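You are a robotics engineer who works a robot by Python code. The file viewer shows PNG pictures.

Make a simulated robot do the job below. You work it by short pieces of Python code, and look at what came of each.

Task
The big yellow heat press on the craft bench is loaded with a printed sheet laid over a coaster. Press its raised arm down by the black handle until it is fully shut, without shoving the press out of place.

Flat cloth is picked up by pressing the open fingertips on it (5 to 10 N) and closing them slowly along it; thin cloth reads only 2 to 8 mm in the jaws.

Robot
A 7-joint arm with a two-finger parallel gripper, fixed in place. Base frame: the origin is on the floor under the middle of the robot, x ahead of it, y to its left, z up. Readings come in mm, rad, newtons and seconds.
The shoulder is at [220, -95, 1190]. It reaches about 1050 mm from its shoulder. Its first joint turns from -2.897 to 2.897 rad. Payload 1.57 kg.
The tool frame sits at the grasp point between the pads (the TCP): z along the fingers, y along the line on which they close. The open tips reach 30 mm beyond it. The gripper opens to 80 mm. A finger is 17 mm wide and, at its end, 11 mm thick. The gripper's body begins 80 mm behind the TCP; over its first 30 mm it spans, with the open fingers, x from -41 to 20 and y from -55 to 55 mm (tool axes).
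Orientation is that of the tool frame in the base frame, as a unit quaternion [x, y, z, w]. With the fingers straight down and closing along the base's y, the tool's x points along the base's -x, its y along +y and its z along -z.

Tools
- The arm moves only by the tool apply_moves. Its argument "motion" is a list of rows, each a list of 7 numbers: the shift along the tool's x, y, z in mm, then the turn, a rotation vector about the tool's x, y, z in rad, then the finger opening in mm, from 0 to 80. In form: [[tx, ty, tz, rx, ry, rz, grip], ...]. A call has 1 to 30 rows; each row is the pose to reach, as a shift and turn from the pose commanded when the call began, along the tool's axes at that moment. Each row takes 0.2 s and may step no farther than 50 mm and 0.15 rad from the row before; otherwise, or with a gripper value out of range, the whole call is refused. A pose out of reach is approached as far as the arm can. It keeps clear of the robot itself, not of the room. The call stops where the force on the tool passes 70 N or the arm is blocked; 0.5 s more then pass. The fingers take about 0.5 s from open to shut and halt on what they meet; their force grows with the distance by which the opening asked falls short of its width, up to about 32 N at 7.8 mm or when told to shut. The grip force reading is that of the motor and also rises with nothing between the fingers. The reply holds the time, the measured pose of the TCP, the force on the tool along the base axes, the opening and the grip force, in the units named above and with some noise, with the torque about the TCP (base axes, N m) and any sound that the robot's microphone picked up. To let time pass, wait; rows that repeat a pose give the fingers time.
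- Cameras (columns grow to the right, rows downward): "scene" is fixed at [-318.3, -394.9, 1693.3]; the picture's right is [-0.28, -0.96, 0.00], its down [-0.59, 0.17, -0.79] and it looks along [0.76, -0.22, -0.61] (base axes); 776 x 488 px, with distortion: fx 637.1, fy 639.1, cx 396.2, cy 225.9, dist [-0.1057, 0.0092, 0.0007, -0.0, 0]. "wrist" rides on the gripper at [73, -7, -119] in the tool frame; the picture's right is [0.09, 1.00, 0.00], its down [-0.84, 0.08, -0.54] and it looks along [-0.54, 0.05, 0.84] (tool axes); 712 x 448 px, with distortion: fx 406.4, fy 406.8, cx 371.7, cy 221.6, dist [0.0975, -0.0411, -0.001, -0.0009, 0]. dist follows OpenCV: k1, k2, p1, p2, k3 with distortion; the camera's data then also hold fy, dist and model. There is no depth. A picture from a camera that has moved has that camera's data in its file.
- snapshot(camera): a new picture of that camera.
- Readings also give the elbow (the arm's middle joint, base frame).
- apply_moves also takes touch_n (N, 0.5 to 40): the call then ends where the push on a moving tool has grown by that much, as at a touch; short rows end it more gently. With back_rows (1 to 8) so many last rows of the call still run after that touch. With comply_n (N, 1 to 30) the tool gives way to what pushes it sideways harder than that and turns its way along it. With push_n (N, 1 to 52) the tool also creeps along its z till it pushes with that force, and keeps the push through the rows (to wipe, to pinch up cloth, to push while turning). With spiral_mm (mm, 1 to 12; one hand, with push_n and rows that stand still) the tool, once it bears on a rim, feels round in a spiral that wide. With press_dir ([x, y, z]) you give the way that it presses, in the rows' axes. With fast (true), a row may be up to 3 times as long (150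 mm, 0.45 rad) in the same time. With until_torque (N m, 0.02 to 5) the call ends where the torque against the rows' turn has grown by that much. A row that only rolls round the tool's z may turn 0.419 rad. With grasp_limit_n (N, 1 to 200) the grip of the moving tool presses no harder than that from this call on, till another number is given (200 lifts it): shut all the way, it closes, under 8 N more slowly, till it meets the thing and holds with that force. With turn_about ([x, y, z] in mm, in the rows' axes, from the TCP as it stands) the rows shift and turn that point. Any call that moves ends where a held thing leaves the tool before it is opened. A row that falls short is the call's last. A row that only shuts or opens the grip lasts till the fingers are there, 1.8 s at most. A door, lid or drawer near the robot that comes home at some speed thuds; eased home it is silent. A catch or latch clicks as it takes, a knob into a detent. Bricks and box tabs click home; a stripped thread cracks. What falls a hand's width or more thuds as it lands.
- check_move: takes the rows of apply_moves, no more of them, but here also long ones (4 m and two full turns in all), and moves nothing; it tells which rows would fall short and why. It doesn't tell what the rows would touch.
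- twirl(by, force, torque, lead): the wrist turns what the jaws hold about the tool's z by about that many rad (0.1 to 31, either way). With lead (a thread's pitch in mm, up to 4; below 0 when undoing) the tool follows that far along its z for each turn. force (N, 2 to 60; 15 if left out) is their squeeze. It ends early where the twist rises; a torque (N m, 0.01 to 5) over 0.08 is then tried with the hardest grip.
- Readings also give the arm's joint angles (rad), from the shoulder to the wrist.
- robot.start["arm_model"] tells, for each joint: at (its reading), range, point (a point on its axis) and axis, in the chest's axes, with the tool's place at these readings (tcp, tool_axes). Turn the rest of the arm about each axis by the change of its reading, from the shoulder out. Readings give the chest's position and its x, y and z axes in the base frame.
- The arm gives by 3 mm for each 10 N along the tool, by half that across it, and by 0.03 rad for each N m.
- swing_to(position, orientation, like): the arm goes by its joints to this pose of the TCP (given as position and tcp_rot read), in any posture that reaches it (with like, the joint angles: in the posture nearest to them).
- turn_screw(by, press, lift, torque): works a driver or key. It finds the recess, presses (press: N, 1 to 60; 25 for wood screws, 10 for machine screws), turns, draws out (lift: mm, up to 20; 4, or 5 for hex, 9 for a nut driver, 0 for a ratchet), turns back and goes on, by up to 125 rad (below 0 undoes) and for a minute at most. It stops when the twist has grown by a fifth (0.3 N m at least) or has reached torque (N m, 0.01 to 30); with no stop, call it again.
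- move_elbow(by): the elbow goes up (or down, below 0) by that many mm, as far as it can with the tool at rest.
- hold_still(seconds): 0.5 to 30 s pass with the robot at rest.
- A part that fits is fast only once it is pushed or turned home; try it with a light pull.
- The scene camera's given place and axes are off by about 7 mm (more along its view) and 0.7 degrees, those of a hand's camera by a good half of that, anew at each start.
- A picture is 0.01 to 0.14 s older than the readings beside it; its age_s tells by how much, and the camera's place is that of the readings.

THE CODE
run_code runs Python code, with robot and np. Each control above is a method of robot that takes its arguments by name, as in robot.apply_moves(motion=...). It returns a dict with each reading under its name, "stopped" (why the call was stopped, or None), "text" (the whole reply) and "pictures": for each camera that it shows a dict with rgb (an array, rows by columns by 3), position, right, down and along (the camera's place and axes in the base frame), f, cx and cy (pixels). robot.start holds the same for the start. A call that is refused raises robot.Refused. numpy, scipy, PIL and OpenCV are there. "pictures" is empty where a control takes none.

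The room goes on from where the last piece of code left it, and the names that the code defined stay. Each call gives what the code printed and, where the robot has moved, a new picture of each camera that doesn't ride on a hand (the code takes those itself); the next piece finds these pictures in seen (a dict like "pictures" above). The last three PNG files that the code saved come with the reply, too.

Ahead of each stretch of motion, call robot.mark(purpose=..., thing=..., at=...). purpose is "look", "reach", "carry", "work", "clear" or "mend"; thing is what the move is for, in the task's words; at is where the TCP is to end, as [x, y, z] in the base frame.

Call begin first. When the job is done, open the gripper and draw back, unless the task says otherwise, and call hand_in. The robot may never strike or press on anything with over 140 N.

Request:
begin()

```text
The code runs in /workdir/runs/start0.
clock: 0.0
position: [339.2, -272.3, 1381.7]
tcp_rot: [0.0, 1.0, 0.0, 0.001]
wrist_force: [0.3, 0.0, 0.0]
torque: [0.0, -0.04, -0.01]
finger_gap: 79.9
finger_force: 0.1
joint angles: [0.716, -0.513, -0.147, 2.135, -0.649, 1.833, -1.417]
elbow: [82.8, 16.1, 1587.6]
chest position: [219.8, -0.7, 1189.7]
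chest axes: [[1.0, 0.0004, -0.0006], [-0.0004, 1.0, 0.0006], [0.0006, -0.0006, 1.0]]
at 0 s; pictures: scene
```

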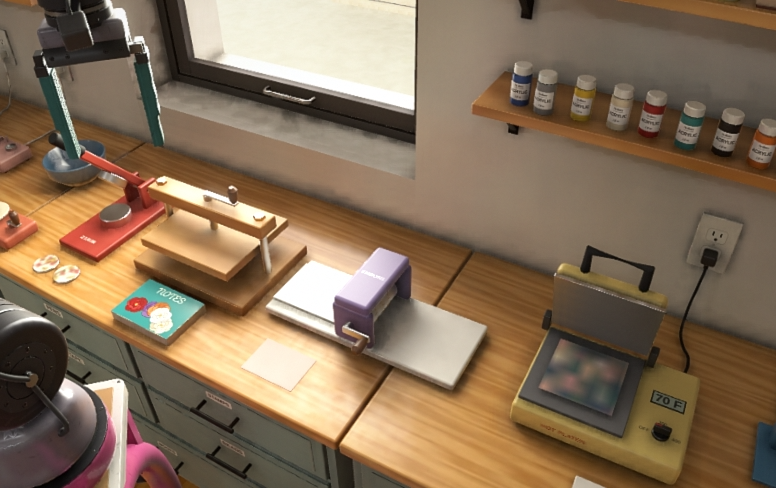

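```python
from PIL import Image
import cv2
s=robot.start
print({k:v for k,v in s.items() if k not in('pictures',)})
for k,p in s['pictures'].items(): print(k,{a:b for a,b in p.items() if a!='rgb'})
im=s['pictures']['scene']['rgb']
Image.fromarray(im[220:488,480:740]).resize((1040,1072),Image.BICUBIC).save('a.png')
w=robot.snapshot(camera='wrist')
print(w.keys())
p=w['pictures']['wrist'];print({a:b for a,b in p.items() if a!='rgb'})
Image.fromarray(p['rgb']).save('w.png')
```

```text
{'stopped': None, 'text': 'clock: 0.0\nposition: [339.2, -272.3, 1381.7]\ntcp_rot: [0.0, 1.0, 0.0, 0.001]\nwrist_force: [0.3, 0.0, 0.0]\ntorque: [0.0, -0.04, -0.01]\nfinger_gap: 79.9\nfinger_force: 0.1\njoint angles: [0.716, -0.513, -0.147, 2.135, -0.649, 1.833, -1.417]\nelbow: [82.8, 16.1, 1587.6]\nchest position: [219.8, -0.7, 1189.7]\nchest axes: [[1.0, 0.0004, -0.0006], [-0.0004, 1.0, 0.0006], [0.0006, -0.0006, 1.0]]', 'clock': 0.0, 'position': [339.2, -272.3, 1381.7], 'tcp_rot': [0.0, 1.0, 0.0, 0.001], 'wrist_force': [0.3, 0.0, 0.0], 'torque': [0.0, -0.04, -0.01], 'finger_gap': 79.9, 'finger_force': 0.1, 'joint angles': [0.716, -0.513, -0.147, 2.135, -0.649, 1.833, -1.417], 'elbow': [82.8, 16.1, 1587.6], 'chest position': [219.8, -0.7, 1189.7], 'chest axes': [[1.0, 0.0004, -0.0006], [-0.0004, 1.0, 0.0006], [0.0006, -0.0006, 1.0]], 'arm_model': {'at': [0.71541, -0.51295, -0.14661, 2.13524, -0.64961, 1.83294, -1.41756], 'range': [[-2.86234, 2.86234], [-1.46608, 2.05949], [-2.56563, 2.56563], [0.03491, 2.56563], [-2.86234, 2.86234], [-2.86234, 2.86234], [-3.00197, 3.00197]], 'point': [[-0.6, -94.4, -149.3], [-0.7, -94.3, 0.7], [-49.0, -52.3, 114.2], [-139.4, 18.4, 398.9], [-57.8, -76.8, 432.5], [117.0, -271.6, 418.0], [117.0, -271.6, 348.0]], 'axis': [[0.0006, -0.0006, -1.0], [0.6559, 0.7548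, -0.0001], [-0.3709, 0.3224, 0.8709], [0.7449, 0.6633, 0.0718], [0.6669, -0.7431, -0.0551], [0.856, 0.1322, -0.4997], [0.0006, -0.0005, -1.0]], 'slides': [False, False, False, False, False, False, False], 'tcp': [117.1, -271.7, 193.0], 'tool_axes': [[-1.0, -0.0004, -0.0006], [-0.0004, 1.0, -0.0005], [0.0006, -0.0005, -1.0]]}}
scene {'position': array([-318.3, -394.9, 1693.3]), 'right': array([-0.284 , -0.9588,  0.    ]), 'down': array([-0.588 ,  0.1741, -0.7899]), 'along': array([ 0.7574, -0.2243, -0.6132]), 'f': 637.1, 'cx': 396.2, 'cy': 225.9, 'fy': 639.1, 'dist': array([-0.1057,  0.0092,  0.0007, -0.    ,  0.    ]), 'model': 'radial', 'age_s': 0.109}
wrist {'position': array([ 265.8, -281.5, 1500.6]), 'right': array([-0.0937,  0.9956,  0.0013]), 'down': array([0.837 , 0.0781, 0.5415]), 'along': array([ 0.539 ,  0.0519, -0.8406]), 'f': 406.4, 'cx': 371.7, 'cy': 221.6, 'fy': 406.8, 'dist': array([ 0.0975, -0.0411, -0.001 , -0.0009,  0.    ]), 'model': 'radial', 'age_s': 0.117}
dict_keys(['stopped', 'text', 'taken', 'pictures'])
{'position': array([ 265.8, -281.5, 1500.6]), 'right': array([-0.0937,  0.9956,  0.0013]), 'down': array([0.837 , 0.0781, 0.5415]), 'along': array([ 0.539 ,  0.0519, -0.8406]), 'f': 406.4, 'cx': 371.7, 'cy': 221.6, 'fy': 406.8, 'dist': array([ 0.0975, -0.0411, -0.001 , -0.0009,  0.    ]), 'model': 'radial', 'age_s': 0.117}
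at 0 s; pictures: a.png, w.png
```

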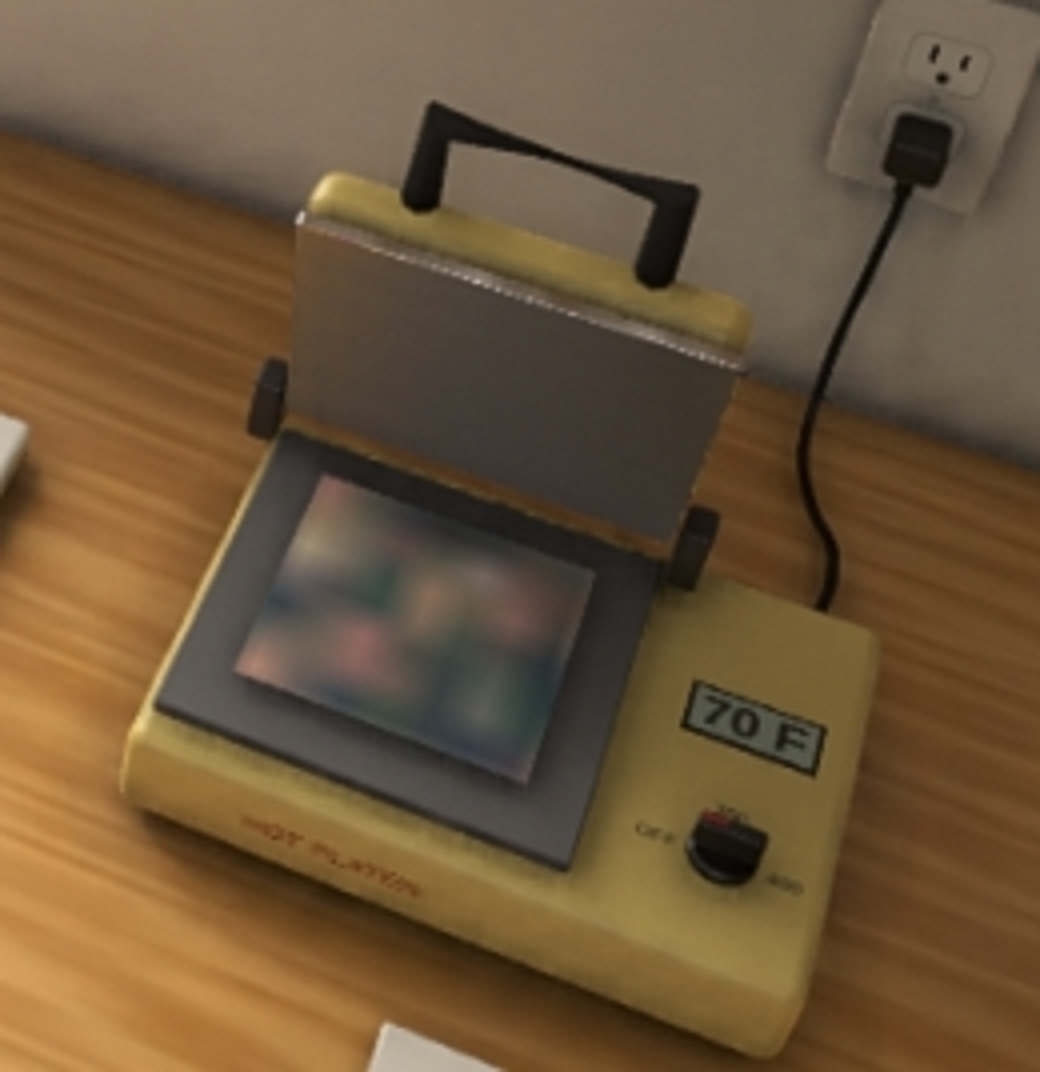

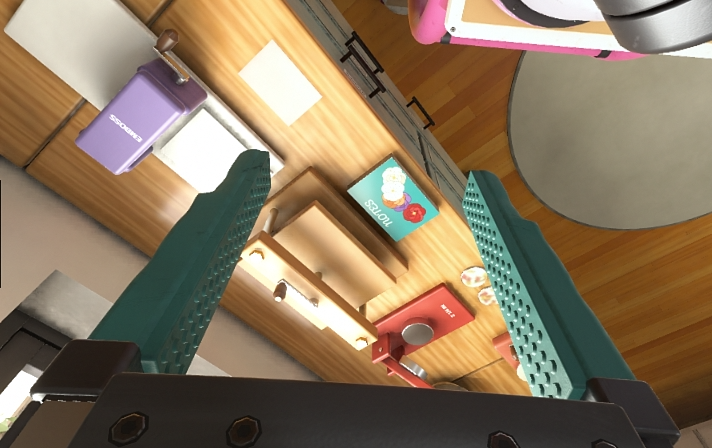

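```python
from scipy.spatial.transform import Rotation as R
np.set_printoptions(precision=3,suppress=True)
S0=s['pictures']['scene']; W0=p
def K(c): return np.array([[c['f'],0,c['cx']],[0,c['fy'],c['cy']],[0,0,1.]])
def ray(c,uv):
    n=cv2.undistortPoints(np.array([[uv]],float),K(c),np.array(c['dist'],float))[0,0]
    d=n[0]*c['right']+n[1]*c['down']+c['along']; return np.array(c['position'],float),d/np.linalg.norm(d)
def proj(c,P):
    P=np.atleast_2d(np.array(P,float))-c['position']
    Q=np.stack([P@c['right'],P@c['down'],P@c['along']],1)
    return cv2.projectPoints(Q,np.zeros(3),np.zeros(3),K(c),np.array(c['dist'],float))[0][:,0]
def tri(*obs):
    A=np.zeros((3,3));b=np.zeros(3);rs=[ray(*o) for o in obs]
    for o,d in rs:
        M=np.eye(3)-np.outer(d,d);A+=M;b+=M@o
    P=np.linalg.solve(A,b)
    return P,[round(float(np.linalg.norm(np.cross(P-o,d))),1) for o,d in rs]
def onz(c,uv,z):
    o,d=ray(c,uv);return o+d*(z-o[2])/d[2]
def crop(c,x0,y0,x1,y1,k,name,pts=None,gam=1.):
    a=c['rgb'][y0:y1,x0:x1]
    a=(255*(a/255.)**gam).astype(np.uint8)
    a=cv2.resize(a,None,fx=k,fy=k,interpolation=cv2.INTER_CUBIC)
    if pts is not None:
        for u,v in pts: cv2.circle(a,(int((u+.5-x0)*k),int((v+.5-y0)*k)),3,(0,255,0),-1)
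    Image.fromarray(a).save(name)
sp=[(267,339),(316,362),(291,391),(242,367)]
wp=[(288,126),(240,72),(273,39),(321,96)]
for a,b in zip(sp,wp): print(tri((S0,a),(W0,b)))
sp=[(150,279),(205,304),(166,339),(111,311)]
wp=[(395,241),(347,187),(393,154),(439,212)]
for a,b in zip(sp,wp): print(tri((S0,a),(W0,b)))
```

```text
(array([ 526.241, -397.723,  800.937]), [6.5, 6.5])
(array([ 444.477, -473.77 ,  802.151]), [4.6, 4.6])
(array([ 389.96 , -418.941,  804.71 ]), [3.6, 3.6])
(array([ 469.665, -343.248,  800.979]), [4.2, 4.2])
(array([ 755.999, -180.434,  802.824]), [4.7, 4.7])
(array([ 626.371, -290.01 ,  823.61 ]), [3.2, 3.2])
(array([ 553.721, -213.061,  822.427]), [2.1, 2.1])
(array([ 676.065, -103.693,  805.652]), [3.0, 3.0])
at 0 s; pictures: none, as the robot has not moved
```

```python
def z4(u,v): return (480+u/4-.5,220+v/4-.5)
for n,uv,z in [('baseFL',(125,800),803),('baseFR',(775,1060),803),('topFR',(800,985),855),('topBR',(878,630),855),('topFL',(133,735),855),
  ('platFL',(156,703),865),('platFR',(570,862),865),('platBR',(662,565),865),('platBL',(283,432),865)]:
    print(n,onz(S0,z4(*uv),z))
for uv in [(0,270),(150,349),(338,444),(452,487)]: print('edge',onz(S0,uv,802))
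for uv in [(300,196),(470,249),(700,326),(770,350)]: print('wall',onz(S0,uv,802))
for n,uv in [('lidTL',(301,217)),('lidTR',(745,372)),('hL',(435,108)),('hR',(693,192))]:
    for z in (950,1000,1050,1100): print(n,onz(S0,z4(*uv),z))
crop(S0,530,230,690,380,7,'a.png',gam=.6)
```

```text
baseFL [ 228.327 -754.471  803.   ]
baseFR [  41.184 -945.526  803.   ]
topFR [  43.464 -940.39   855.   ]
topBR [  175.847 -1073.231   855.   ]
topFL [ 223.753 -749.223  855.   ]
platFL [ 228.777 -760.227  865.   ]
platFR [ 112.798 -880.125  865.   ]
platBR [ 228.867 -996.855  865.   ]
platBL [ 346.578 -876.617  865.   ]
edge [878.824 152.623 802.   ]
edge [ 556.269 -176.895  802.   ]
edge [ 265.485 -470.727  802.   ]
edge [ 143.01  -619.578  802.   ]
wall [ 962.645 -529.958  802.   ]
wall [ 658.254 -852.132  802.   ]
wall [  312.174 -1197.194   802.   ]
wall [  217.145 -1289.951   802.   ]
lidTL [ 390.951 -893.759  950.   ]
lidTL [ 343.241 -860.202 1000.   ]
lidTL [ 295.531 -826.645 1050.   ]
lidTL [ 247.822 -793.088 1100.   ]
lidTR [  251.01  -1027.315   950.   ]
lidTR [ 212.714 -984.774 1000.   ]
lidTR [ 174.418 -942.233 1050.   ]
lidTR [ 136.121 -899.692 1100.   ]
hL [ 440.106 -988.884  950.   ]
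hL [ 389.09  -948.928 1000.   ]
hL [ 338.074 -908.972 1050.   ]
hL [ 287.057 -869.016 1100.   ]
hR [  354.19  -1071.679   950.   ]
hR [  308.953 -1026.153  1000.   ]
hR [ 263.716 -980.628 1050.   ]
hR [ 218.479 -935.103 1100.   ]
at 0 s; pictures: a.png
```

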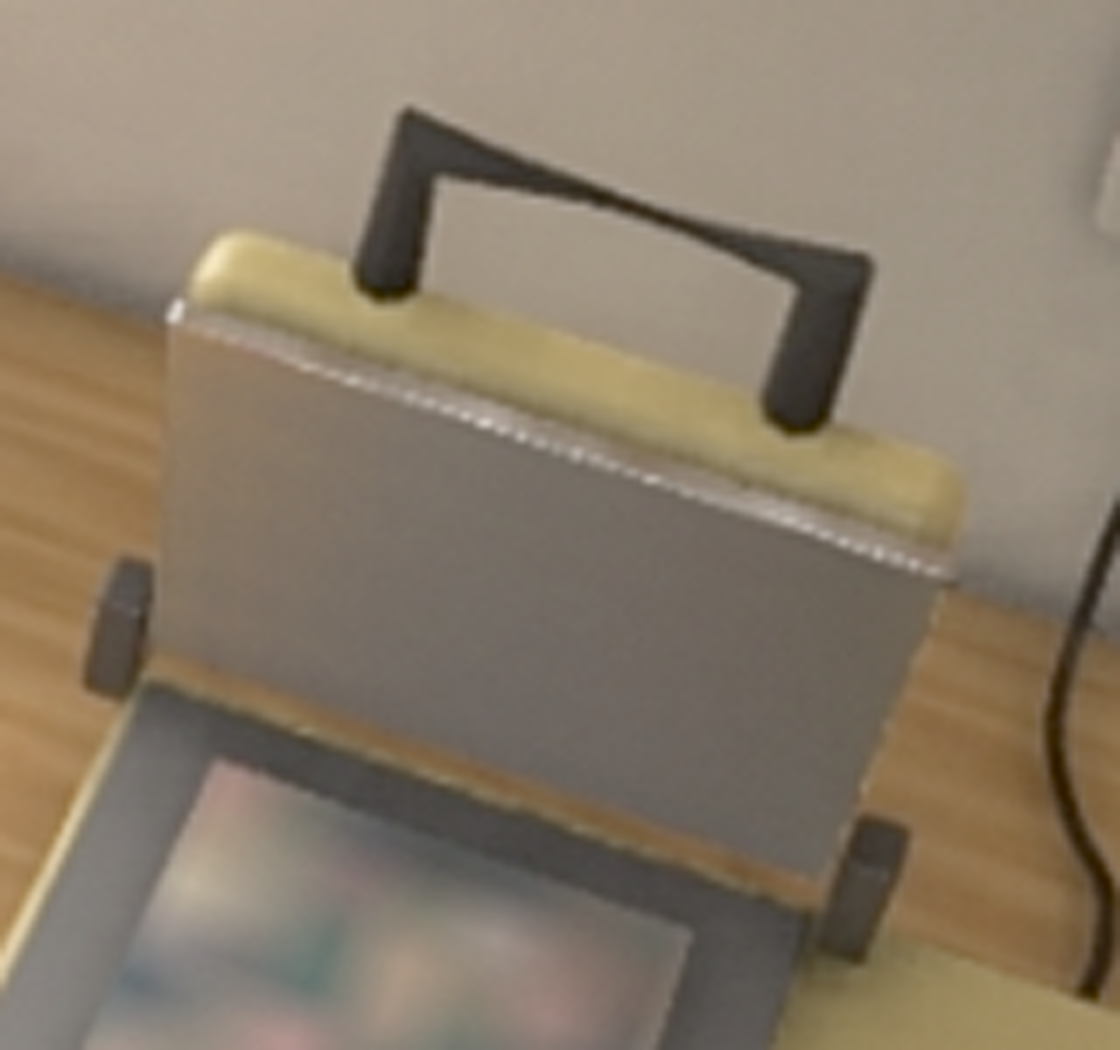

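```python
C=np.array([229.,-878.5,0]); U=np.array([-0.700,-0.714,0]);U/=np.linalg.norm(U); Z=np.array([0,0,1.]); V=np.cross(Z,U)
print(V)
def loc(P): P=np.array(P)-C; return np.array([P@U,P@V,P[2]])
def glob(u,v,z): return C+u*U+v*V+z*Z
def onplane(c,uv,P0,n):
    o,d=ray(c,uv);return o+d*((P0-o)@n)/(d@n)
b=onplane(S0,(503,72),glob(0,282,0),V);print('shelf back',loc(b))
for uv in [(472,106),(600,138),(775,181)]: print('shelf front',loc(onz(S0,uv,b[2])))
def z7(u,v): return (530+u/7-.5,230+v/7-.5)
for n,uv,u in [('brL top',(128,575),-93),('brL front top',(120,610),-93),('brL bot',(105,693),-93),('brR top',(880,835),93),('brR front top',(868,868),93),('brR bot',(840,955),93),('platUL',(152,648),-83),('platUR',(822,880),83),('TL',(175,318),-83),('TR',(950,578),83),('postL',(385,280),-47),('postR',(797,412),47),('hL',(420,140),-47),('hR',(835,275),47),('mid',(625,203),0)]:
    print(n,loc(onplane(S0,z7(*uv),glob(u,0,0),U)))
def ori(pitch):
    z=np.cos(pitch)*V-np.sin(pitch)*Z; x=U; return R.from_matrix(np.stack([x,np.cross(z,x),z],1))
cur=dict(p=np.array(s['position']),r=R.from_quat(s['tcp_rot']))
def rows(poses,frm=None):
    frm=frm or cur
    return [[*map(float,frm['r'].inv().apply(p-frm['p'])),*map(float,(frm['r'].inv()*r).as_rotvec()),float(g)] for p,r,g in poses]
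H=glob(0,34,1098)
r1=ori(np.radians(85)); P1=H-r1.apply([0,0,1])*130
print(P1)
hv,hz=100,890
def arc(a):
    rr=R.from_rotvec(U*a); hp=glob(0,hv,hz); return hp+rr.apply(H-hp), rr*r1
ps=[(P1,r1,50),(H,r1,50)]+[(*arc(np.radians(a)),50) for a in range(10,71,10)]
for q in ps: print(loc(q[0]))
print(robot.check_move(motion=rows(ps))['text'])
```

```text
[ 0.714 -0.7    0.   ]
shelf back [-285.331  282.    1224.721]
shelf front [-283.795  134.912 1224.721]
shelf front [ -77.444  132.53  1224.721]
shelf front [ 169.399  138.041 1224.721]
brL top [-93.     78.228 904.342]
brL front top [-93.     77.36  892.802]
brL bot [-93.     81.405 859.021]
brR top [ 93.     81.689 900.616]
brR front top [ 93.     79.697 890.944]
brR bot [ 93.     62.8   877.341]
platUL [-83.     75.573 885.704]
platUR [ 83.     58.753 903.09 ]
TL [ -83.       7.464 1050.867]
TR [  83.       8.327 1048.108]
postL [ -47.      54.541 1039.48 ]
postR [ 47.    331.422 808.218]
hL [ -47.      56.619 1078.283]
hR [ 47.    578.366 666.956]
mid [  -0.      15.949 1110.115]
[ 245.188 -894.37  1227.505]
[  -0.      22.67  1227.505]
[  -0.   34. 1098.]
[  -0.      -1.116 1083.379]
[   0.     -33.16  1062.883]
[  -0.     -61.158 1037.133]
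[  -0.     -84.259 1006.913]
[  -0.    -101.761  973.141]
[   0.    -113.133  936.842]
[  -0.    -118.029  899.12 ]
would fall short: row 1 (row 1: joint 7 at its end (1 is at the shoulder); short by 8.0 mm and 0.017 rad; another posture of the arm reaches the last pose)
at 0 s; pictures: scene
```

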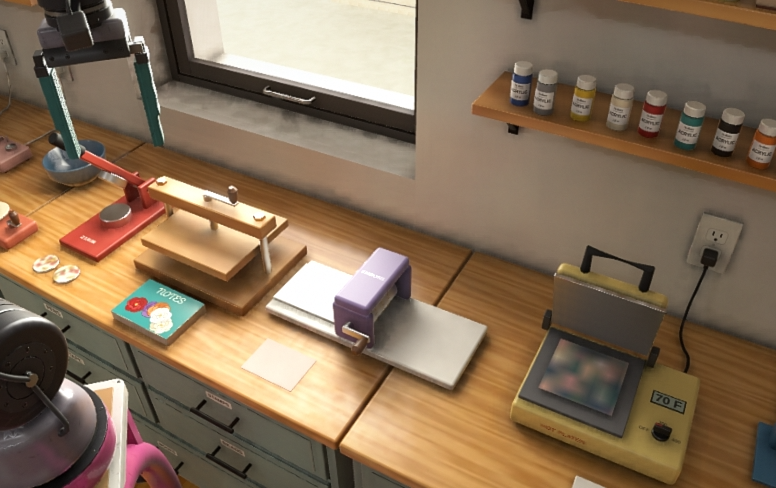

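```python
am=s['arm_model']; q0=np.array(am['at']); CP=np.array(s['chest position']); CA=np.array(s['chest axes']).T
def fk(q,all=False):
    Rm=np.eye(3);t=np.zeros(3);pts=[]
    for i in range(7):
        a=np.array(am['axis'][i]);pt=np.array(am['point'][i])
        pts.append(CP+CA@(Rm@pt+t))
        Ri=R.from_rotvec(a*(q[i]-q0[i])).as_matrix()
        t=Rm@(pt-Ri@pt)+t;Rm=Rm@Ri
    P=CP+CA@(Rm@np.array(am['tcp'])+t); O=R.from_matrix(CA@Rm@np.array(am['tool_axes']).T)
    return (P,O,pts) if all else (P,O)
def ori(pitch,sg=1):
    z=np.cos(pitch)*V-np.sin(pitch)*Z; x=U*sg; return R.from_matrix(np.stack([x,np.cross(z,x),z],1))
for sg in (1,-1):
  for pit in (85,75,65,50):
   for frac in (1,.5):
    r1=ori(np.radians(pit),sg); P1=H-r1.apply([0,0,1])*110
    hp=glob(0,hv,hz)
    ps=[(P1,r1,50),(H,r1,50)]+[(hp+R.from_rotvec(U*a).apply(H-hp),R.from_rotvec(U*a*frac)*r1,50) for a in np.radians(np.arange(10,71,10))]
    t=robot.check_move(motion=rows(ps))
    print(sg,pit,frac,t['text'])
print(t.keys())
```

```text
1 85 1 every row is in reach
1 85 0.5 every row is in reach
1 75 1 would fall short: row 9 (row 9: the arm would meet the robot's body; short by 23.0 mm and 0.105 rad; another posture of the arm reaches the last pose)
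1 75 0.5 every row is in reach
1 65 1 would fall short: row 8, 9 (row 8: the arm would meet the robot's body; short by 12.0 mm and 0.052 rad; another posture of the arm reaches the last pose)
1 65 0.5 every row is in reach
1 50 1 would fall short: row 7, 8, 9 (row 7: the arm would meet the robot's body; short by 14.0 mm and 0.07 rad; another posture of the arm reaches the last pose)
1 50 0.5 every row is in reach
-1 85 1 every row is in reach
-1 85 0.5 every row is in reach
-1 75 1 every row is in reach
-1 75 0.5 every row is in reach
-1 65 1 every row is in reach
-1 65 0.5 every row is in reach
-1 50 1 every row is in reach
-1 50 0.5 every row is in reach
dict_keys(['stopped', 'text', 'every row is in reach', 'pictures'])
at 0 s; pictures: scene
```

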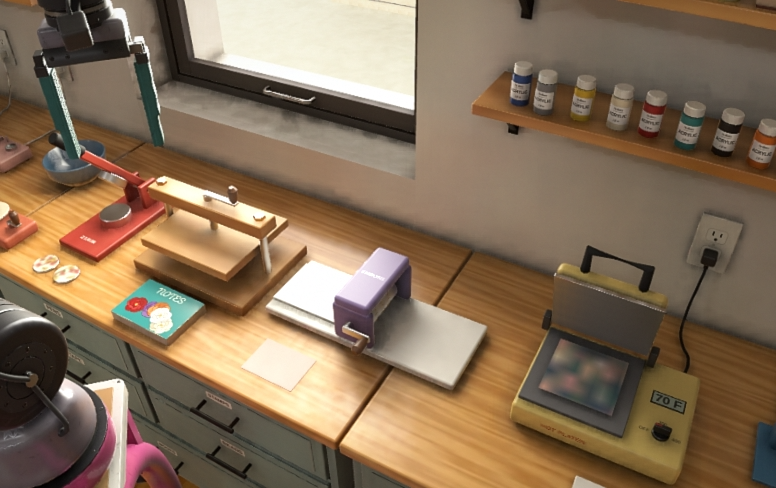

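```python
lim=np.array(am['range'])
def ik(q,P,O):
    q=q.copy()
    for _ in range(12):
        p_,o_=fk(q); e=np.r_[(P-p_)/300,(O*o_.inv()).as_rotvec()]
        if np.linalg.norm(e)<1e-4:break
        J=np.zeros((6,7))
        for i in range(7):
            qq=q.copy();qq[i]+=1e-5;p2,o2=fk(qq);J[:,i]=np.r_[(p2-p_)/300,(o2*o_.inv()).as_rotvec()]/1e-5
        q+=J.T@np.linalg.solve(J@J.T+1e-4*np.eye(6),e)
    return q
def lerp(a,b,t): return a[0]+(b[0]-a[0])*t, a[1]*R.from_rotvec((a[1].inv()*b[1]).as_rotvec()*t), a[2]+(b[2]-a[2])*t
for sg in (1,-1):
    r1=ori(np.radians(80),sg); P1=H-r1.apply([0,0,1])*90
    ps=[(cur['p'],cur['r'],80),(P1,r1,50),(H,r1,50)]+[(hp+R.from_rotvec(U*a).apply(H-hp),R.from_rotvec(U*a)*r1,50) for a in np.radians([17,35,52,68])]
    q=q0.copy()
    for a,b in zip(ps,ps[1:]):
        for t in np.linspace(0,1,15): q=ik(q,*lerp(a,b,t)[:2])
        pts=fk(q,True)[2]; print(sg,q,'elb',loc(pts[3]).round(),'w',loc(pts[5]).round(),pts[5].round())
```

```text
1 [ 1.416  1.006 -0.508  0.69   0.052  1.697 -3.058] elb [-306. -258. 1393.] w [   0.  -21. 1408.] [ 214. -864. 1408.]
1 [ 1.395  1.081 -0.484  0.77   0.145  1.503 -3.003] elb [-305. -241. 1363.] w [   0.   -5. 1320.] [ 225. -875. 1320.]
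1 [ 1.523  0.872 -0.288  1.291  0.548  1.003 -3.249] elb [-301. -301. 1440.] w [   0. -126. 1270.] [ 139. -790. 1270.]
1 [ 1.846  0.858  0.042  1.563  1.02   0.785 -3.811] elb [-242. -384. 1444.] w [   0. -232. 1182.] [  63. -716. 1182.]
1 [ 2.111  1.023  0.275  1.643  1.315  0.884 -4.39 ] elb [-175. -454. 1383.] w [   0. -303. 1072.] [  12. -666. 1072.]
1 [ 2.252  1.276  0.397  1.566  1.302  1.109 -4.718] elb [-129. -500. 1281.] w [   0. -338.  953.] [ -12. -642.  953.]
-1 [ 1.368  1.033 -0.679  0.689  0.183  1.742  0.02 ] elb [-314. -247. 1386.] w [   0.  -21. 1408.] [ 214. -864. 1408.]
-1 [ 1.343  1.111 -0.655  0.77   0.285  1.552  0.068] elb [-315. -228. 1354.] w [   0.   -5. 1320.] [ 225. -875. 1320.]
-1 [ 1.419  0.905 -0.481  1.291  0.687  1.095 -0.213] elb [-319. -276. 1431.] w [   0. -126. 1270.] [ 139. -790. 1270.]
-1 [ 1.678  0.868 -0.212  1.563  1.143  0.949 -0.771] elb [-267. -341. 1441.] w [   0. -232. 1182.] [  63. -716. 1182.]
-1 [ 1.904  1.    -0.021  1.643  1.398  1.121 -1.305] elb [-202. -390. 1391.] w [   0. -303. 1072.] [  12. -666. 1072.]
-1 [ 2.056  1.226  0.119  1.566  1.394  1.37  -1.634] elb [-149. -430. 1299.] w [   0. -338.  953.] [ -12. -642.  953.]
at 0 s; pictures: none, as the robot has not moved
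```

```python
def ease(n,k=3):
    w=np.minimum(1,np.minimum(np.arange(1,n+1),np.arange(n,0,-1))/(k+1.));return np.cumsum(w)/w.sum()
cur['g']=80
def go(poses,**kw):
    global last
    last=robot.apply_moves(motion=rows(poses),**kw)
    print(last['text'])
    if last['stopped'] is None and not ({'comply_n','push_n'}&set(kw)):
        cur['p'],cur['r'],cur['g']=poses[-1]
    else:
        cur['p'],cur['r'],cur['g']=np.array(last['position']),R.from_quat(last['tcp_rot']),poses[-1][2]
    f=np.array(last['wrist_force'])
    print('loc',loc(last['position']),'cmd',loc(cur['p']),'F uvz',f@U,f@V,f[2])
    return last
def line(P,r,g,n,k=3): return [lerp((cur['p'],cur['r'],cur['g']),(P,r,g),t) for t in ease(n,k)]
r1=ori(np.radians(80),-1); P1=H-r1.apply([0,0,1])*100
robot.mark(purpose='reach',thing='black handle of the heat press',at=P1.tolist())
o=go(line(P1,r1,56,20))
print(o['pictures'].keys())
W1=robot.snapshot(camera='wrist')['pictures']['wrist']
crop(W1,0,0,712,448,2,'w.png',proj(W1,[H,H+47*U,H-47*U]))
```

```text
clock: 5.0
position: [240.4, -890.2, 1196.4]
tcp_rot: [0.917, 0.389, 0.033, 0.079]
wrist_force: [-0.6, -0.1, 0.4]
torque: [0.02, 0.01, 0.03]
finger_gap: 57.3
finger_force: 0.1
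joint angles: [1.379, 1.012, -0.653, 0.689, 0.143, 1.756, 0.014]
elbow: [270.1, -475.3, 1393.8]
joints allow a turn about the tool's z of: [3.316, -3.316]
chest position: [220.9, -2.9, 1188.5]
chest axes: [[1.0, -0.0001, -0.0006], [0.0001, 1.0, 0.0022], [0.0006, -0.0022, 1.0]]
loc [   0.374   16.331 1196.4  ] cmd [  -0.      16.635 1196.481] F uvz 0.4914501304700923 -0.35843656239414134 0.4
dict_keys([])
at 5 s; pictures: scene, w.png
```

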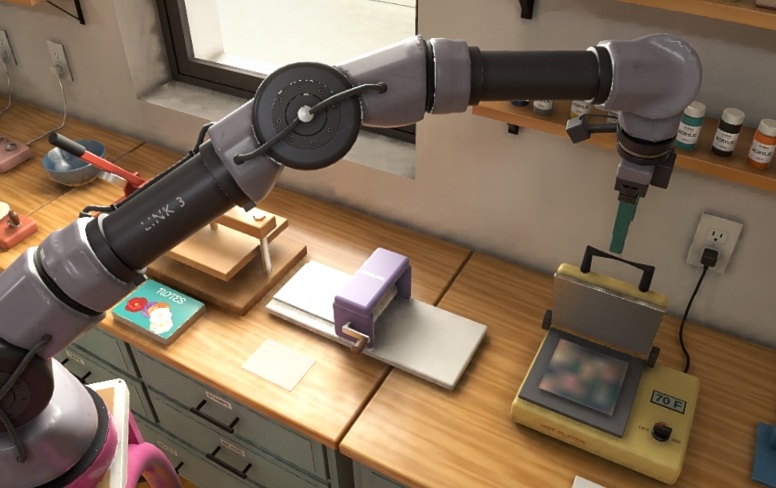

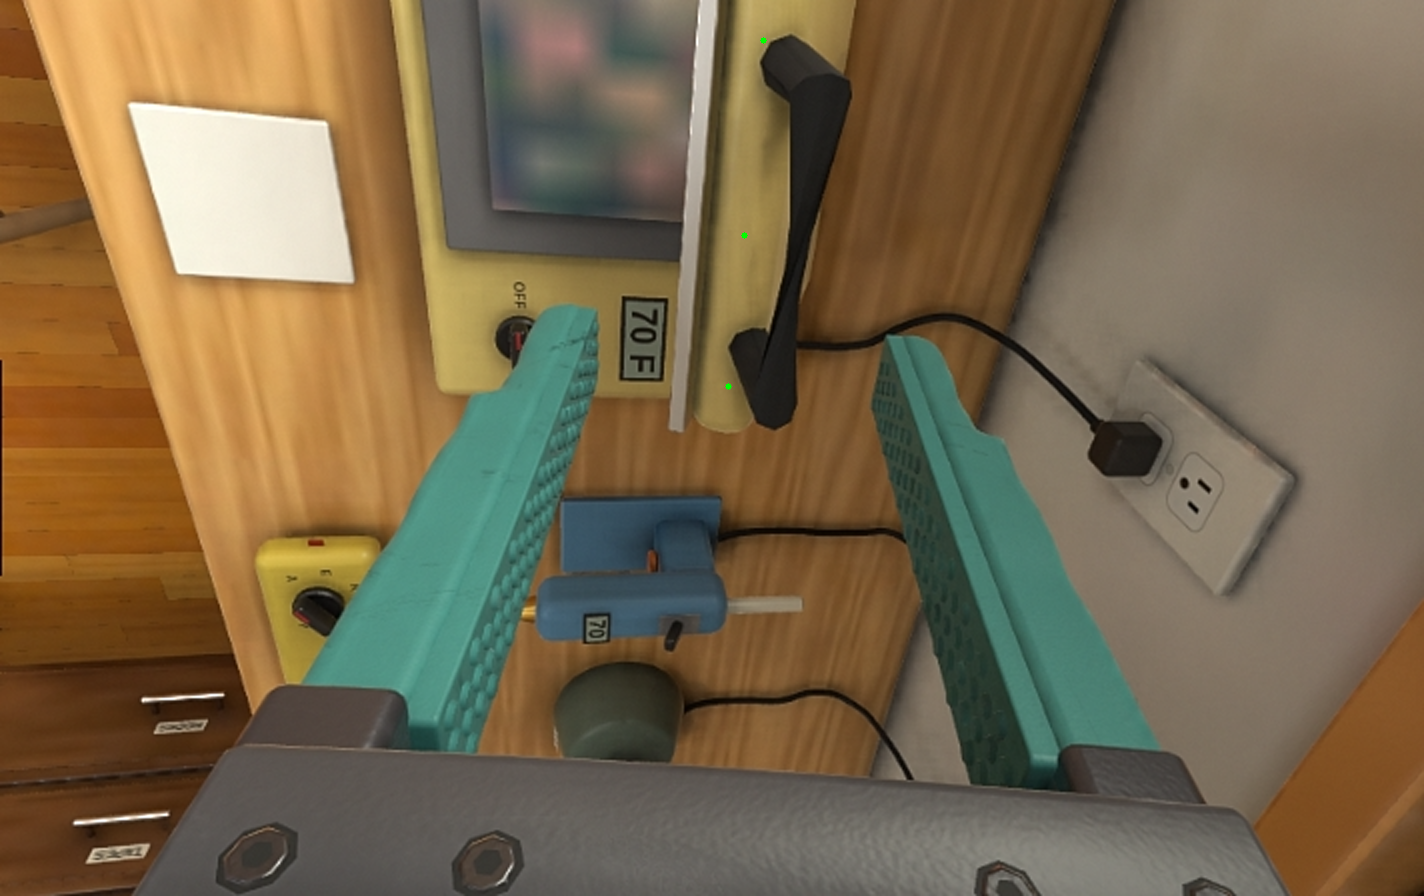

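```python
def w2(u,v): return (u/2-.5,v/2-.5)
for n,a,b in [('mid',z7(625,203),w2(793,272)),('hL',z7(420,140),w2(822,95)),('hR',z7(835,275),w2(774,405)),('postL',z7(385,272),w2(786,62)),('postR',z7(797,405),w2(749,348)),
 ('TR',z7(950,578),w2(670,430)),('platFR',z4(570,862),w2(448,248)),('sheetFR',z4(528,781),w2(493,209)),('dispFR',z4(816,776),w2(620,380)),('dispBL',z4(696,680),w2(668,298)),('dispFL',z4(682,728),w2(621,296)),('dispBR',z4(828,728),w2(664,381)),('coaster',z4(386,1024),w2(328,122))]:
    P,e=tri((S0,a),(W1,b));print(n,loc(P),e)
print([loc(onz(W1,w2(*x),805)) for x in [(130,103),(328,122),(354,283),(177,273)]])
print([loc(onz(W1,w2(*x),865)) for x in [(422,0),(448,248),(678,260)]])
print([loc(onz(W1,w2(*x),1040)) for x in [(699,0),(670,430)]])
crop(W1,300,0,460,230,5,'w.png',gam=.6)
S1=seen['scene']
tips=[cur['p']+cur['r'].apply([0,y,30]) for y in (-33,33)]
crop(S1,560,180,690,320,7,'a.png',proj(S1,tips),gam=.6)
```

```text
mid [   4.94    47.263 1091.135] [7.7, 7.7]
hL [ -40.302   51.519 1085.263] [6.4, 6.4]
hR [  49.058   46.179 1091.668] [8.0, 8.0]
postL [ -41.393   50.051 1047.763] [5.7, 5.7]
postR [  49.255   45.744 1053.786] [6.6, 6.6]
TR [  88.958   20.058 1044.287] [7.3, 7.3]
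platFR [ 87.89  -79.546 866.137] [5.9, 5.9]
sheetFR [ 64.073 -54.636 871.493] [5.7, 5.7]
dispFR [169.067  11.055 860.032] [6.8, 6.8]
dispBL [115.565  38.998 857.421] [6.1, 6.1]
dispFL [115.092  11.471 857.691] [6.1, 6.1]
dispBR [169.867  38.319 859.282] [6.9, 6.9]
coaster [  43.422 -140.892  809.161] [5.3, 5.3]
[array([  48.666, -231.903,  805.   ]), array([  49.695, -140.861,  805.   ]), array([ 141.707, -142.728,  805.   ]), array([ 140.07 , -234.181,  805.   ])]
[array([-20.642, -76.911, 865.   ]), array([ 94.308, -78.143, 865.   ]), array([ 95.22,  45.25, 865.  ])]
[array([ -48.753,   25.553, 1040.   ]), array([  99.506,   24.09 , 1040.   ])]
at 5 s; pictures: w.png, a.png
```

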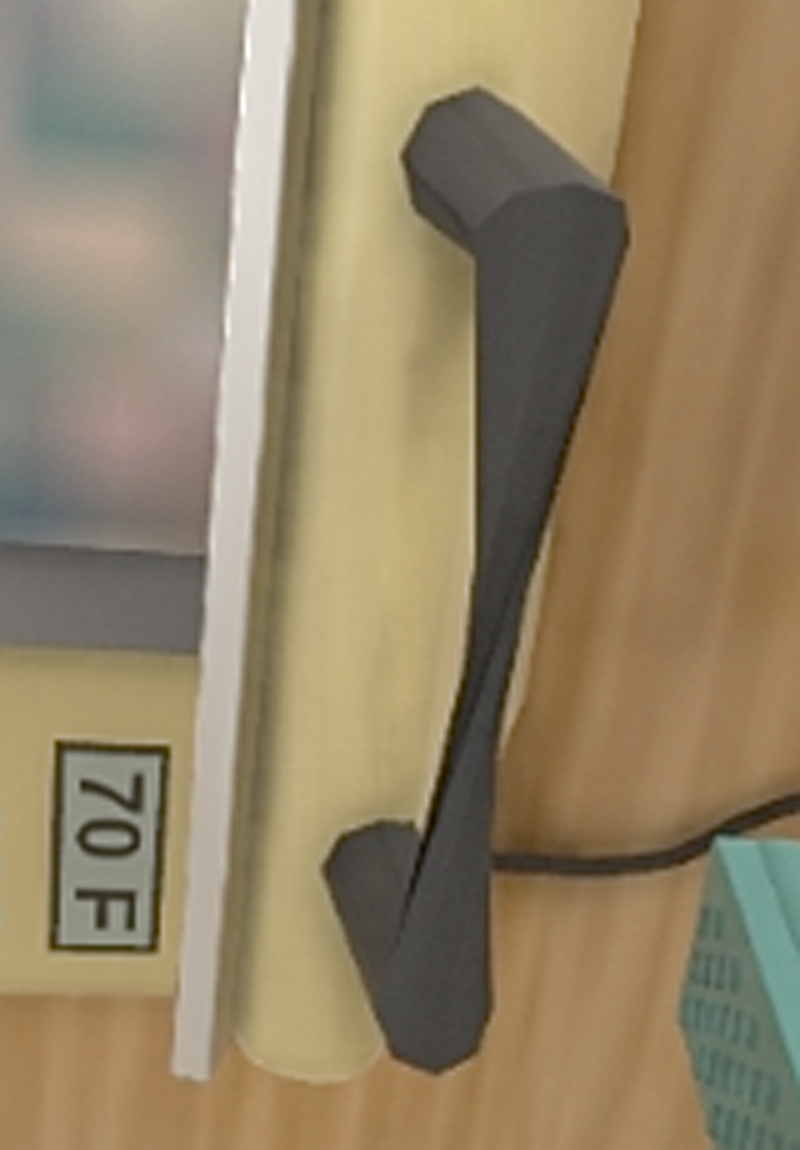

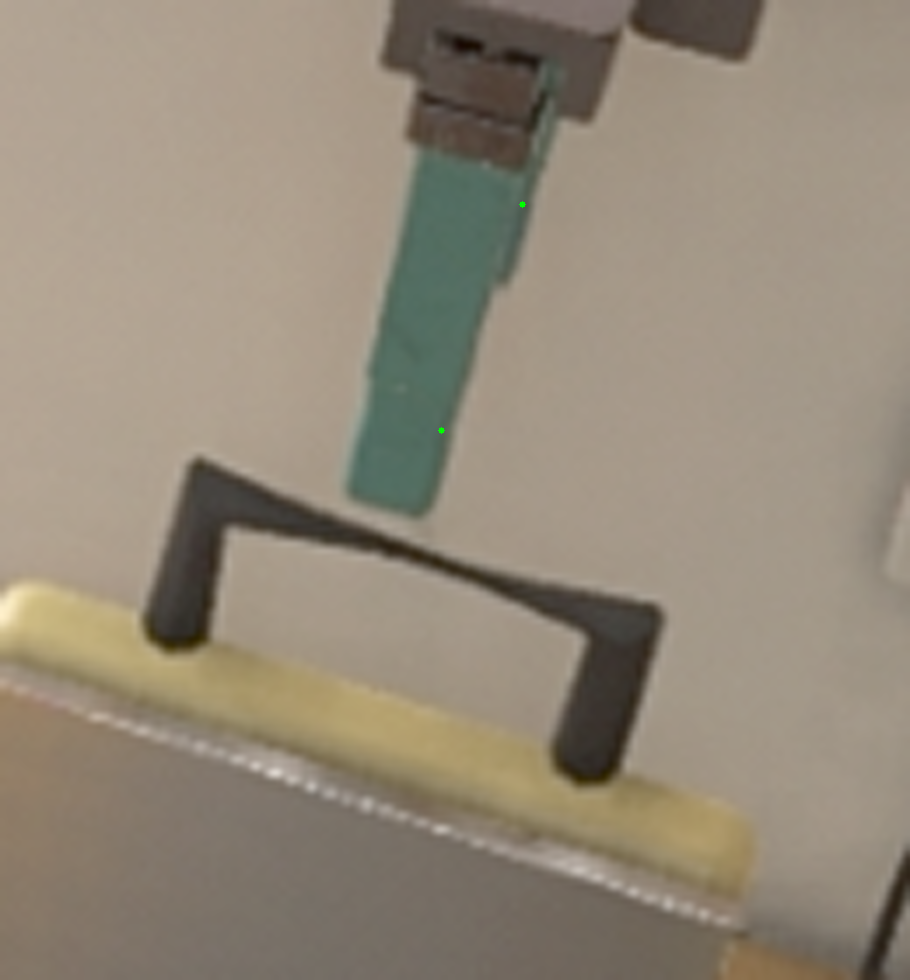

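```python
from scipy.optimize import least_squares
T0=(np.array(s['position']),R.from_quat(s['tcp_rot'])); T1=(np.array(o['position']),R.from_quat(o['tcp_rot']))
tp=lambda T,x:T[0]+T[1].apply(x)
crop(S0,30,90,190,180,6,'a.png',proj(S0,[tp(T0,[0,y,30]) for y in(-45,45)]),gam=.7)
print(proj(W1,[tp(T1,[x,y,30]) for x in (8.5,-8.5) for y in(-28.6,28.6)])*2)
crop(W1,250,130,490,240,5,'w.png',proj(W1,[tp(T1,[x,y,30]) for x in (8.5,-8.5) for y in(-28.6,28.6)]))
def adj(c,x):
    c=dict(c);M=np.stack([c['right'],c['down'],c['along']],1)
    c['position']=c['position']+M@x[:3];M=M@R.from_rotvec(x[3:]).as_matrix()
    c['right'],c['down'],c['along']=M.T;return c
pairs0=list(zip([(267,339),(316,362),(291,391),(242,367)],[(288,126),(240,72),(273,39),(321,96)]))
named=[('mid',z7(625,203),w2(793,272)),('hL',z7(420,140),w2(822,95)),('hR',z7(835,275),w2(774,405)),('postL',z7(385,272),w2(786,62)),('postR',z7(797,405),w2(749,348)),
 ('TR',z7(950,578),w2(670,430)),('platFR',z4(570,862),w2(448,248)),('sheetFR',z4(528,781),w2(493,209)),('dispFR',z4(816,776),w2(620,380)),('dispBL',z4(696,680),w2(668,298)),('dispFL',z4(682,728),w2(621,296)),('dispBR',z4(828,728),w2(664,381)),('coaster',z4(386,1024),w2(328,122))]
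def res(x):
    Sa,Wa,Wb=adj(S0,x[:6]),adj(W0,x[6:]),adj(W1,x[6:]);r=[]
    for Wc,prs in((Wa,pairs0),(Wb,[n[1:] for n in named[1:]])):
        for a,b in prs:
            P,_=tri((Sa,a),(Wc,b));r+=list(proj(Sa,P)[0]-a)+list((proj(Wc,P)[0]-b)/2)
    r+=list(proj(Sa,tp(T1,[0,-36,30]))[0]-(560+388/7-.5,180+510/7-.5))
    r+=list((proj(Sa,tp(T0,[0,44,30]))[0]-(76,157))/2)+list((proj(Sa,tp(T0,[0,-44,30]))[0]-(160,145))/2)
    r+=[(proj(Wb,tp(T1,[7,0,30]))[0][0]-w2(743,323)[0])/1]
    return np.r_[r,x[:3]/[5,5,9],x[3:6]/.009,x[6:9]/3,x[9:]/.005]
sol=least_squares(res,np.zeros(12),x_scale=[1,1,1,.001,.001,.001]*2);X=sol.x;print(X,sol.cost);print(sol.fun[-19:])
Sa,Wb=adj(S0,X[:6]),adj(W1,X[6:])
for n,a,b in named:
    P,e=tri((Sa,a),(Wb,b));print(n,loc(P),e)
```

```text
[[597.663 297.723]
 [887.163 323.291]
 [598.252 374.925]
 [871.591 397.66 ]]
[  1.962  -5.333 -12.411   0.009   0.004   0.001   0.467  -0.884  -2.248
  -0.001  -0.001  -0.001] 5.286569306477965
[ 0.196 -0.486  0.706 -0.009 -0.999 -0.277  0.074  0.392 -1.067 -1.379
  0.998  0.447  0.159  0.156 -0.295 -0.749 -0.13  -0.286 -0.261]
mid [   5.136   46.813 1105.401] [0.7, 0.7]
hL [ -39.427   48.27  1104.311] [0.5, 0.5]
hR [  49.662   47.609 1102.555] [0.4, 0.4]
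postL [ -40.363   47.024 1067.524] [0.1, 0.1]
postR [  49.525   46.514 1066.183] [0.7, 0.7]
TR [  89.586   22.061 1054.607] [0.1, 0.1]
platFR [ 87.846 -77.096 879.024] [0.2, 0.2]
sheetFR [ 64.035 -52.638 885.633] [0.1, 0.1]
dispFR [169.189  12.625 871.826] [0.2, 0.2]
dispBL [115.312  39.515 871.858] [0.7, 0.7]
dispFL [114.88   12.497 871.641] [0.5, 0.5]
dispBR [169.986  39.585 871.365] [0.3, 0.3]
coaster [  43.555 -137.727  822.892] [0.7, 0.7]
at 5 s; pictures: a.png, w.png
```

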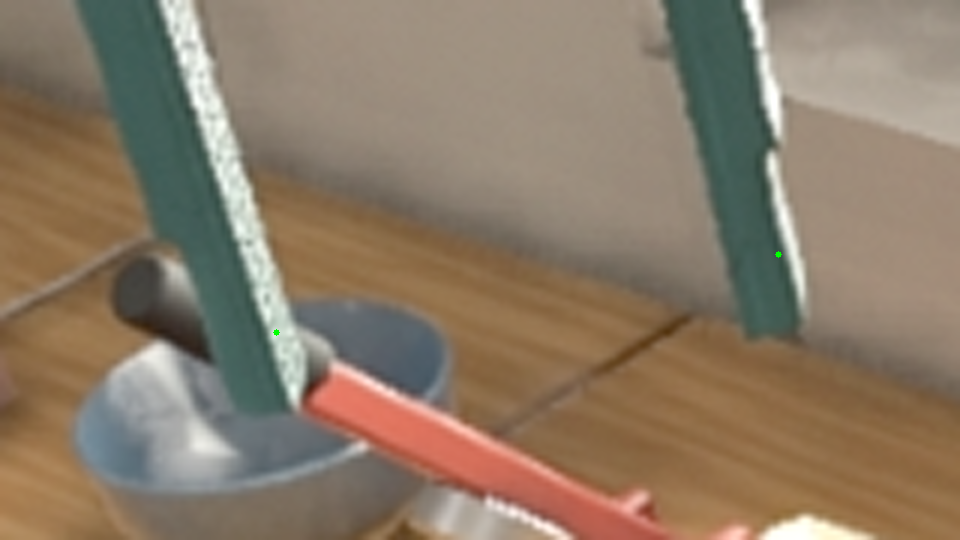

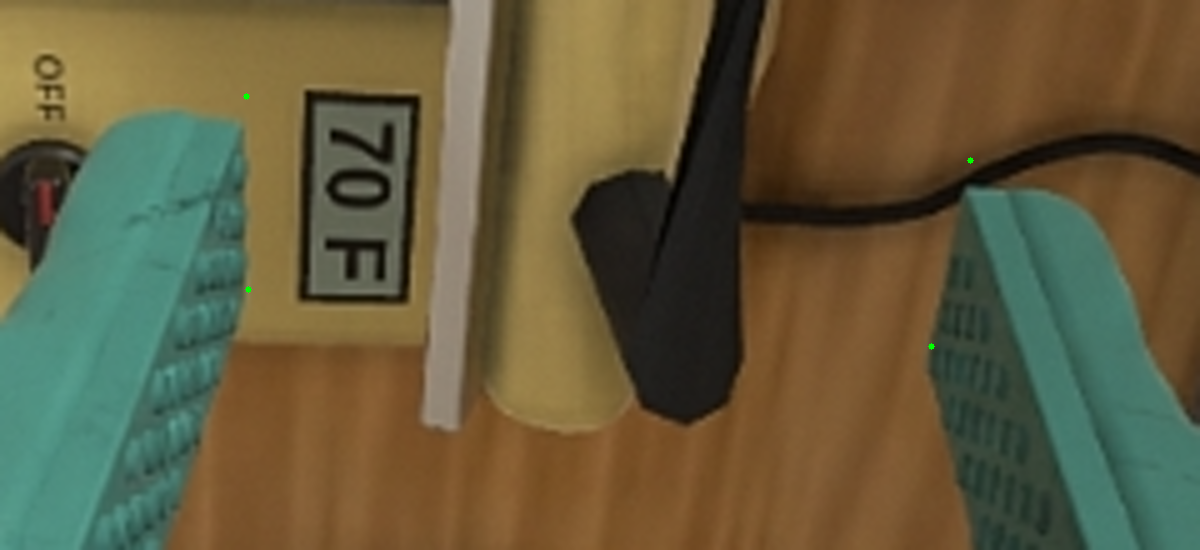

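```python
TRp=np.array([22,1054.6])
for z in (890,895,900,905,910):
    a=loc(onz(Sa,z7(822,880),z));b=loc(onz(Sa,z7(152,648),z));d=TRp-a[1:]
    print(z,a,b,np.linalg.norm(d),np.degrees(np.arctan2(d[1],-d[0])))
for uv in [(156,703),(570,862),(662,565),(283,432)]: print('plat',loc(onz(Sa,z4(*uv),879)))
print('brR bot',loc(onz(Sa,z7(840,955),871)),loc(onz(Sa,z7(105,693),871)))
for z in (900,905,910,915,920): print(z,[loc(onz(Sa,z7(*uv),z)) for uv in[(868,868),(887,820),(120,610),(135,560)]])
for ang in (65,68,70,72):
    a=np.radians(ang);M=np.array([[np.cos(a),-np.sin(a)],[np.sin(a),np.cos(a)]])
    h=np.linalg.solve(np.eye(2)-M,np.array([-77,886])-M@TRp);print(ang,h,h+M@(np.array([47.5,1104])-h))
```

```text
890 [ 90.471  92.452 890.   ] [-79.584  93.131 890.   ] 179.04368307867685 66.8281418569381
895 [ 90.177  87.381 895.   ] [-78.835  88.056 895.   ] 172.47275768545995 67.72323629581113
900 [ 89.884  82.31  900.   ] [-78.085  82.981 900.   ] 165.9472528540482 68.68897734863411
905 [ 89.59   77.239 905.   ] [-77.336  77.906 905.   ] 159.4727444076624 69.73345276454413
910 [ 89.297  72.169 910.   ] [-76.586  72.831 910.   ] 153.055704176441 70.86591308291543
plat [-79.928 -77.259 879.   ]
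plat [ 87.62 -77.21 879.  ]
plat [ 90.479  89.431 879.   ]
plat [-78.816  90.507 879.   ]
brR bot [100.272  89.17  871.   ] [-88.554  91.335 871.   ]
900 [array([ 99.34 ,  91.257, 900.   ]), array([100.765, 109.139, 900.   ]), array([-89.294,  92.135, 900.   ]), array([-91.208, 111.198, 900.   ])]
905 [array([ 98.988,  86.13 , 905.   ]), array([100.404, 103.901, 905.   ]), array([-88.475,  87.003, 905.   ]), array([-90.377, 105.948, 905.   ])]
910 [array([ 98.636,  81.004, 910.   ]), array([100.043,  98.664, 910.   ]), array([-87.656,  81.871, 910.   ]), array([-89.546, 100.698, 910.   ])]
915 [array([ 98.283,  75.877, 915.   ]), array([ 99.682,  93.426, 915.   ]), array([-86.836,  76.739, 915.   ]), array([-88.715,  95.447, 915.   ])]
920 [array([ 97.931,  70.751, 920.   ]), array([ 99.321,  88.189, 920.   ]), array([-86.017,  71.607, 920.   ]), array([-87.884,  90.197, 920.   ])]
65 [104.824 892.601] [-110.995  929.988]
68 [ 97.48  896.913] [-113.25   928.149]
70 [ 92.893 899.607] [-114.699  926.858]
72 [ 88.529 902.169] [-116.102  925.517]
at 5 s; pictures: none, as the robot has not moved
```

```python
H=glob(5,47,1104); zt=r1.apply([0,0,1]); G=H-zt*10
robot.mark(purpose='reach',thing='black handle of the heat press',at=G.tolist())
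o=go(line(G,r1,44,8,2))
W2=adj(robot.snapshot(camera='wrist')['pictures']['wrist'],X[6:])
crop(W2,0,0,712,448,2,'w.png',proj(W2,[H,H+45*U,H-45*U]))
```

```text
clock: 7.2
position: [255.8, -913.7, 1114.7]
tcp_rot: [0.919, 0.385, 0.032, 0.079]
wrist_force: [0.0, 0.1, 0.6]
torque: [0.01, -0.03, 0.0]
finger_gap: 43.0
finger_force: 0.0
joint angles: [1.379, 1.127, -0.623, 0.66, 0.216, 1.627, 0.093]
elbow: [275.1, -499.9, 1346.4]
joints allow a turn about the tool's z of: [3.142, -3.316]
chest position: [221.0, -3.0, 1188.5]
chest axes: [[1.0, 0.0, -0.0007], [0.0, 1.0, 0.0023], [0.0007, -0.0023, 1.0]]
loc [   6.373   43.78  1114.7  ] cmd [   5.      45.264 1113.848] F uvz -0.07140728391445786 -0.07000714109260574 0.6
at 7 s; pictures: scene, w.png
```

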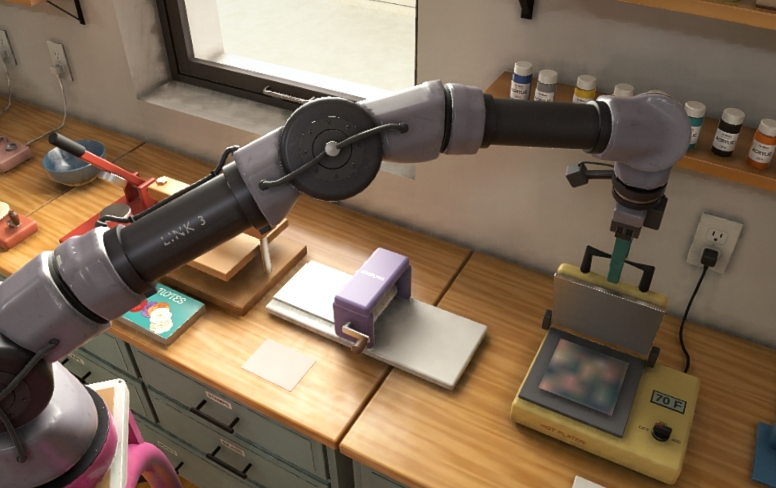

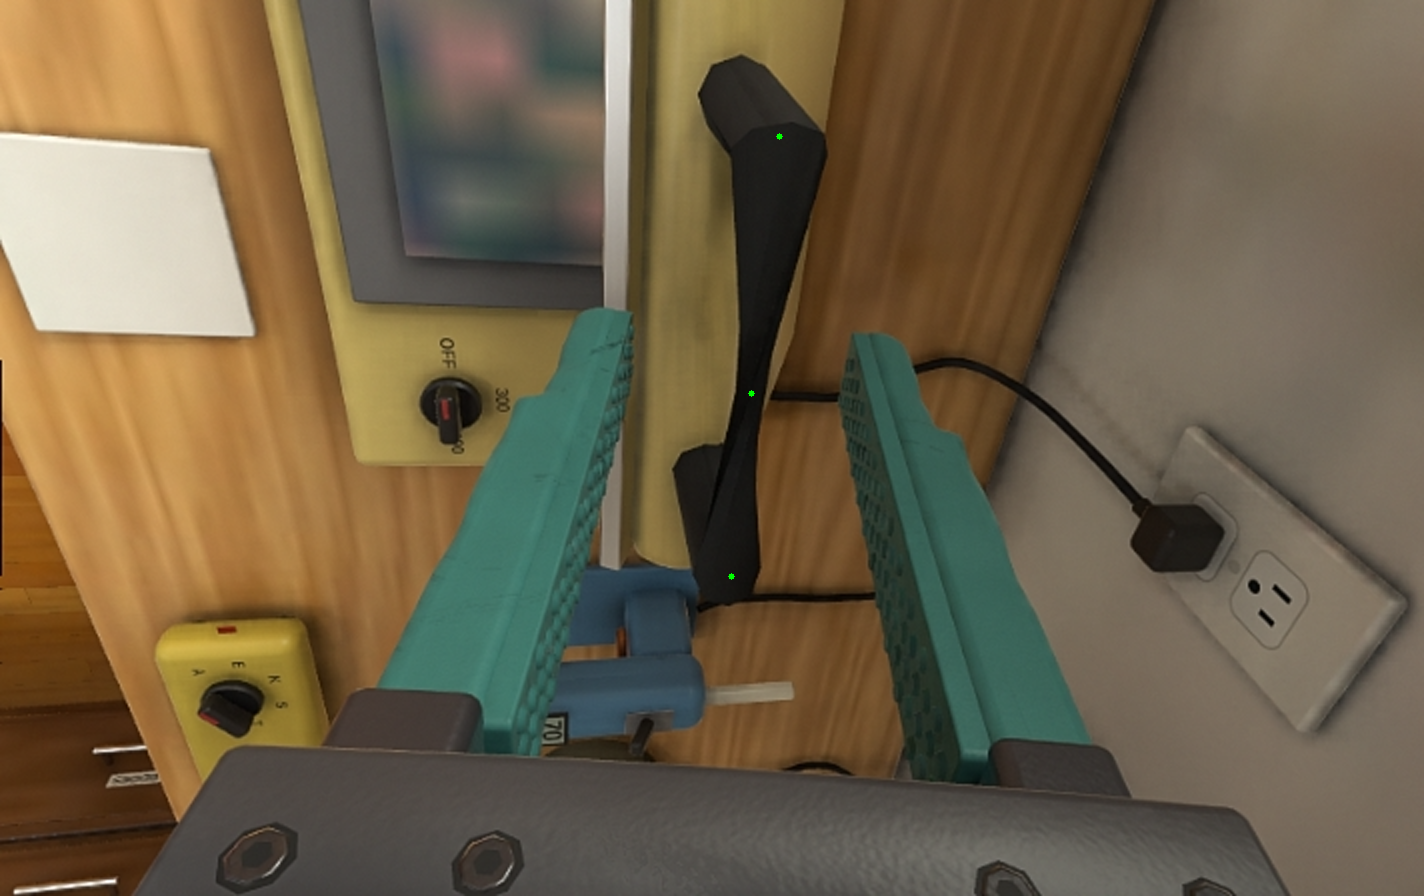

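```python
o=go([(cur['p'],cur['r'],0)])
hp=glob(5,98,895)
def arcp(a,G=G,r=r1): 
    rr=R.from_rotvec(U*np.radians(a));return hp+rr.apply(G-hp),rr*r,0
print(robot.check_move(motion=rows([arcp(a) for a in range(6,73,6)]))['text'])
```

```text
clock: 7.8
position: [255.9, -913.7, 1114.5]
tcp_rot: [0.919, 0.384, 0.032, 0.079]
wrist_force: [-0.5, 1.2, -1.2]
mean force: [-0.09, 0.75, -0.01]
torque: [0.02, -0.02, -0.06]
finger_gap: 15.8
finger_force: 32.1
joint angles: [1.379, 1.129, -0.623, 0.654, 0.215, 1.632, 0.094]
elbow: [275.2, -497.6, 1343.2]
joints allow a turn about the tool's z of: [3.142, -3.316]
chest position: [221.0, -2.9, 1188.5]
chest axes: [[1.0, 0.0, -0.0007], [0.0, 1.0, 0.0022], [0.0007, -0.0022, 1.0]]
loc [   6.303   43.851 1114.5  ] cmd [   5.      45.264 1113.848] F uvz -0.5068517015104655 -1.197122112683558 -1.2
every row is in reach
at 8 s; pictures: scene
```

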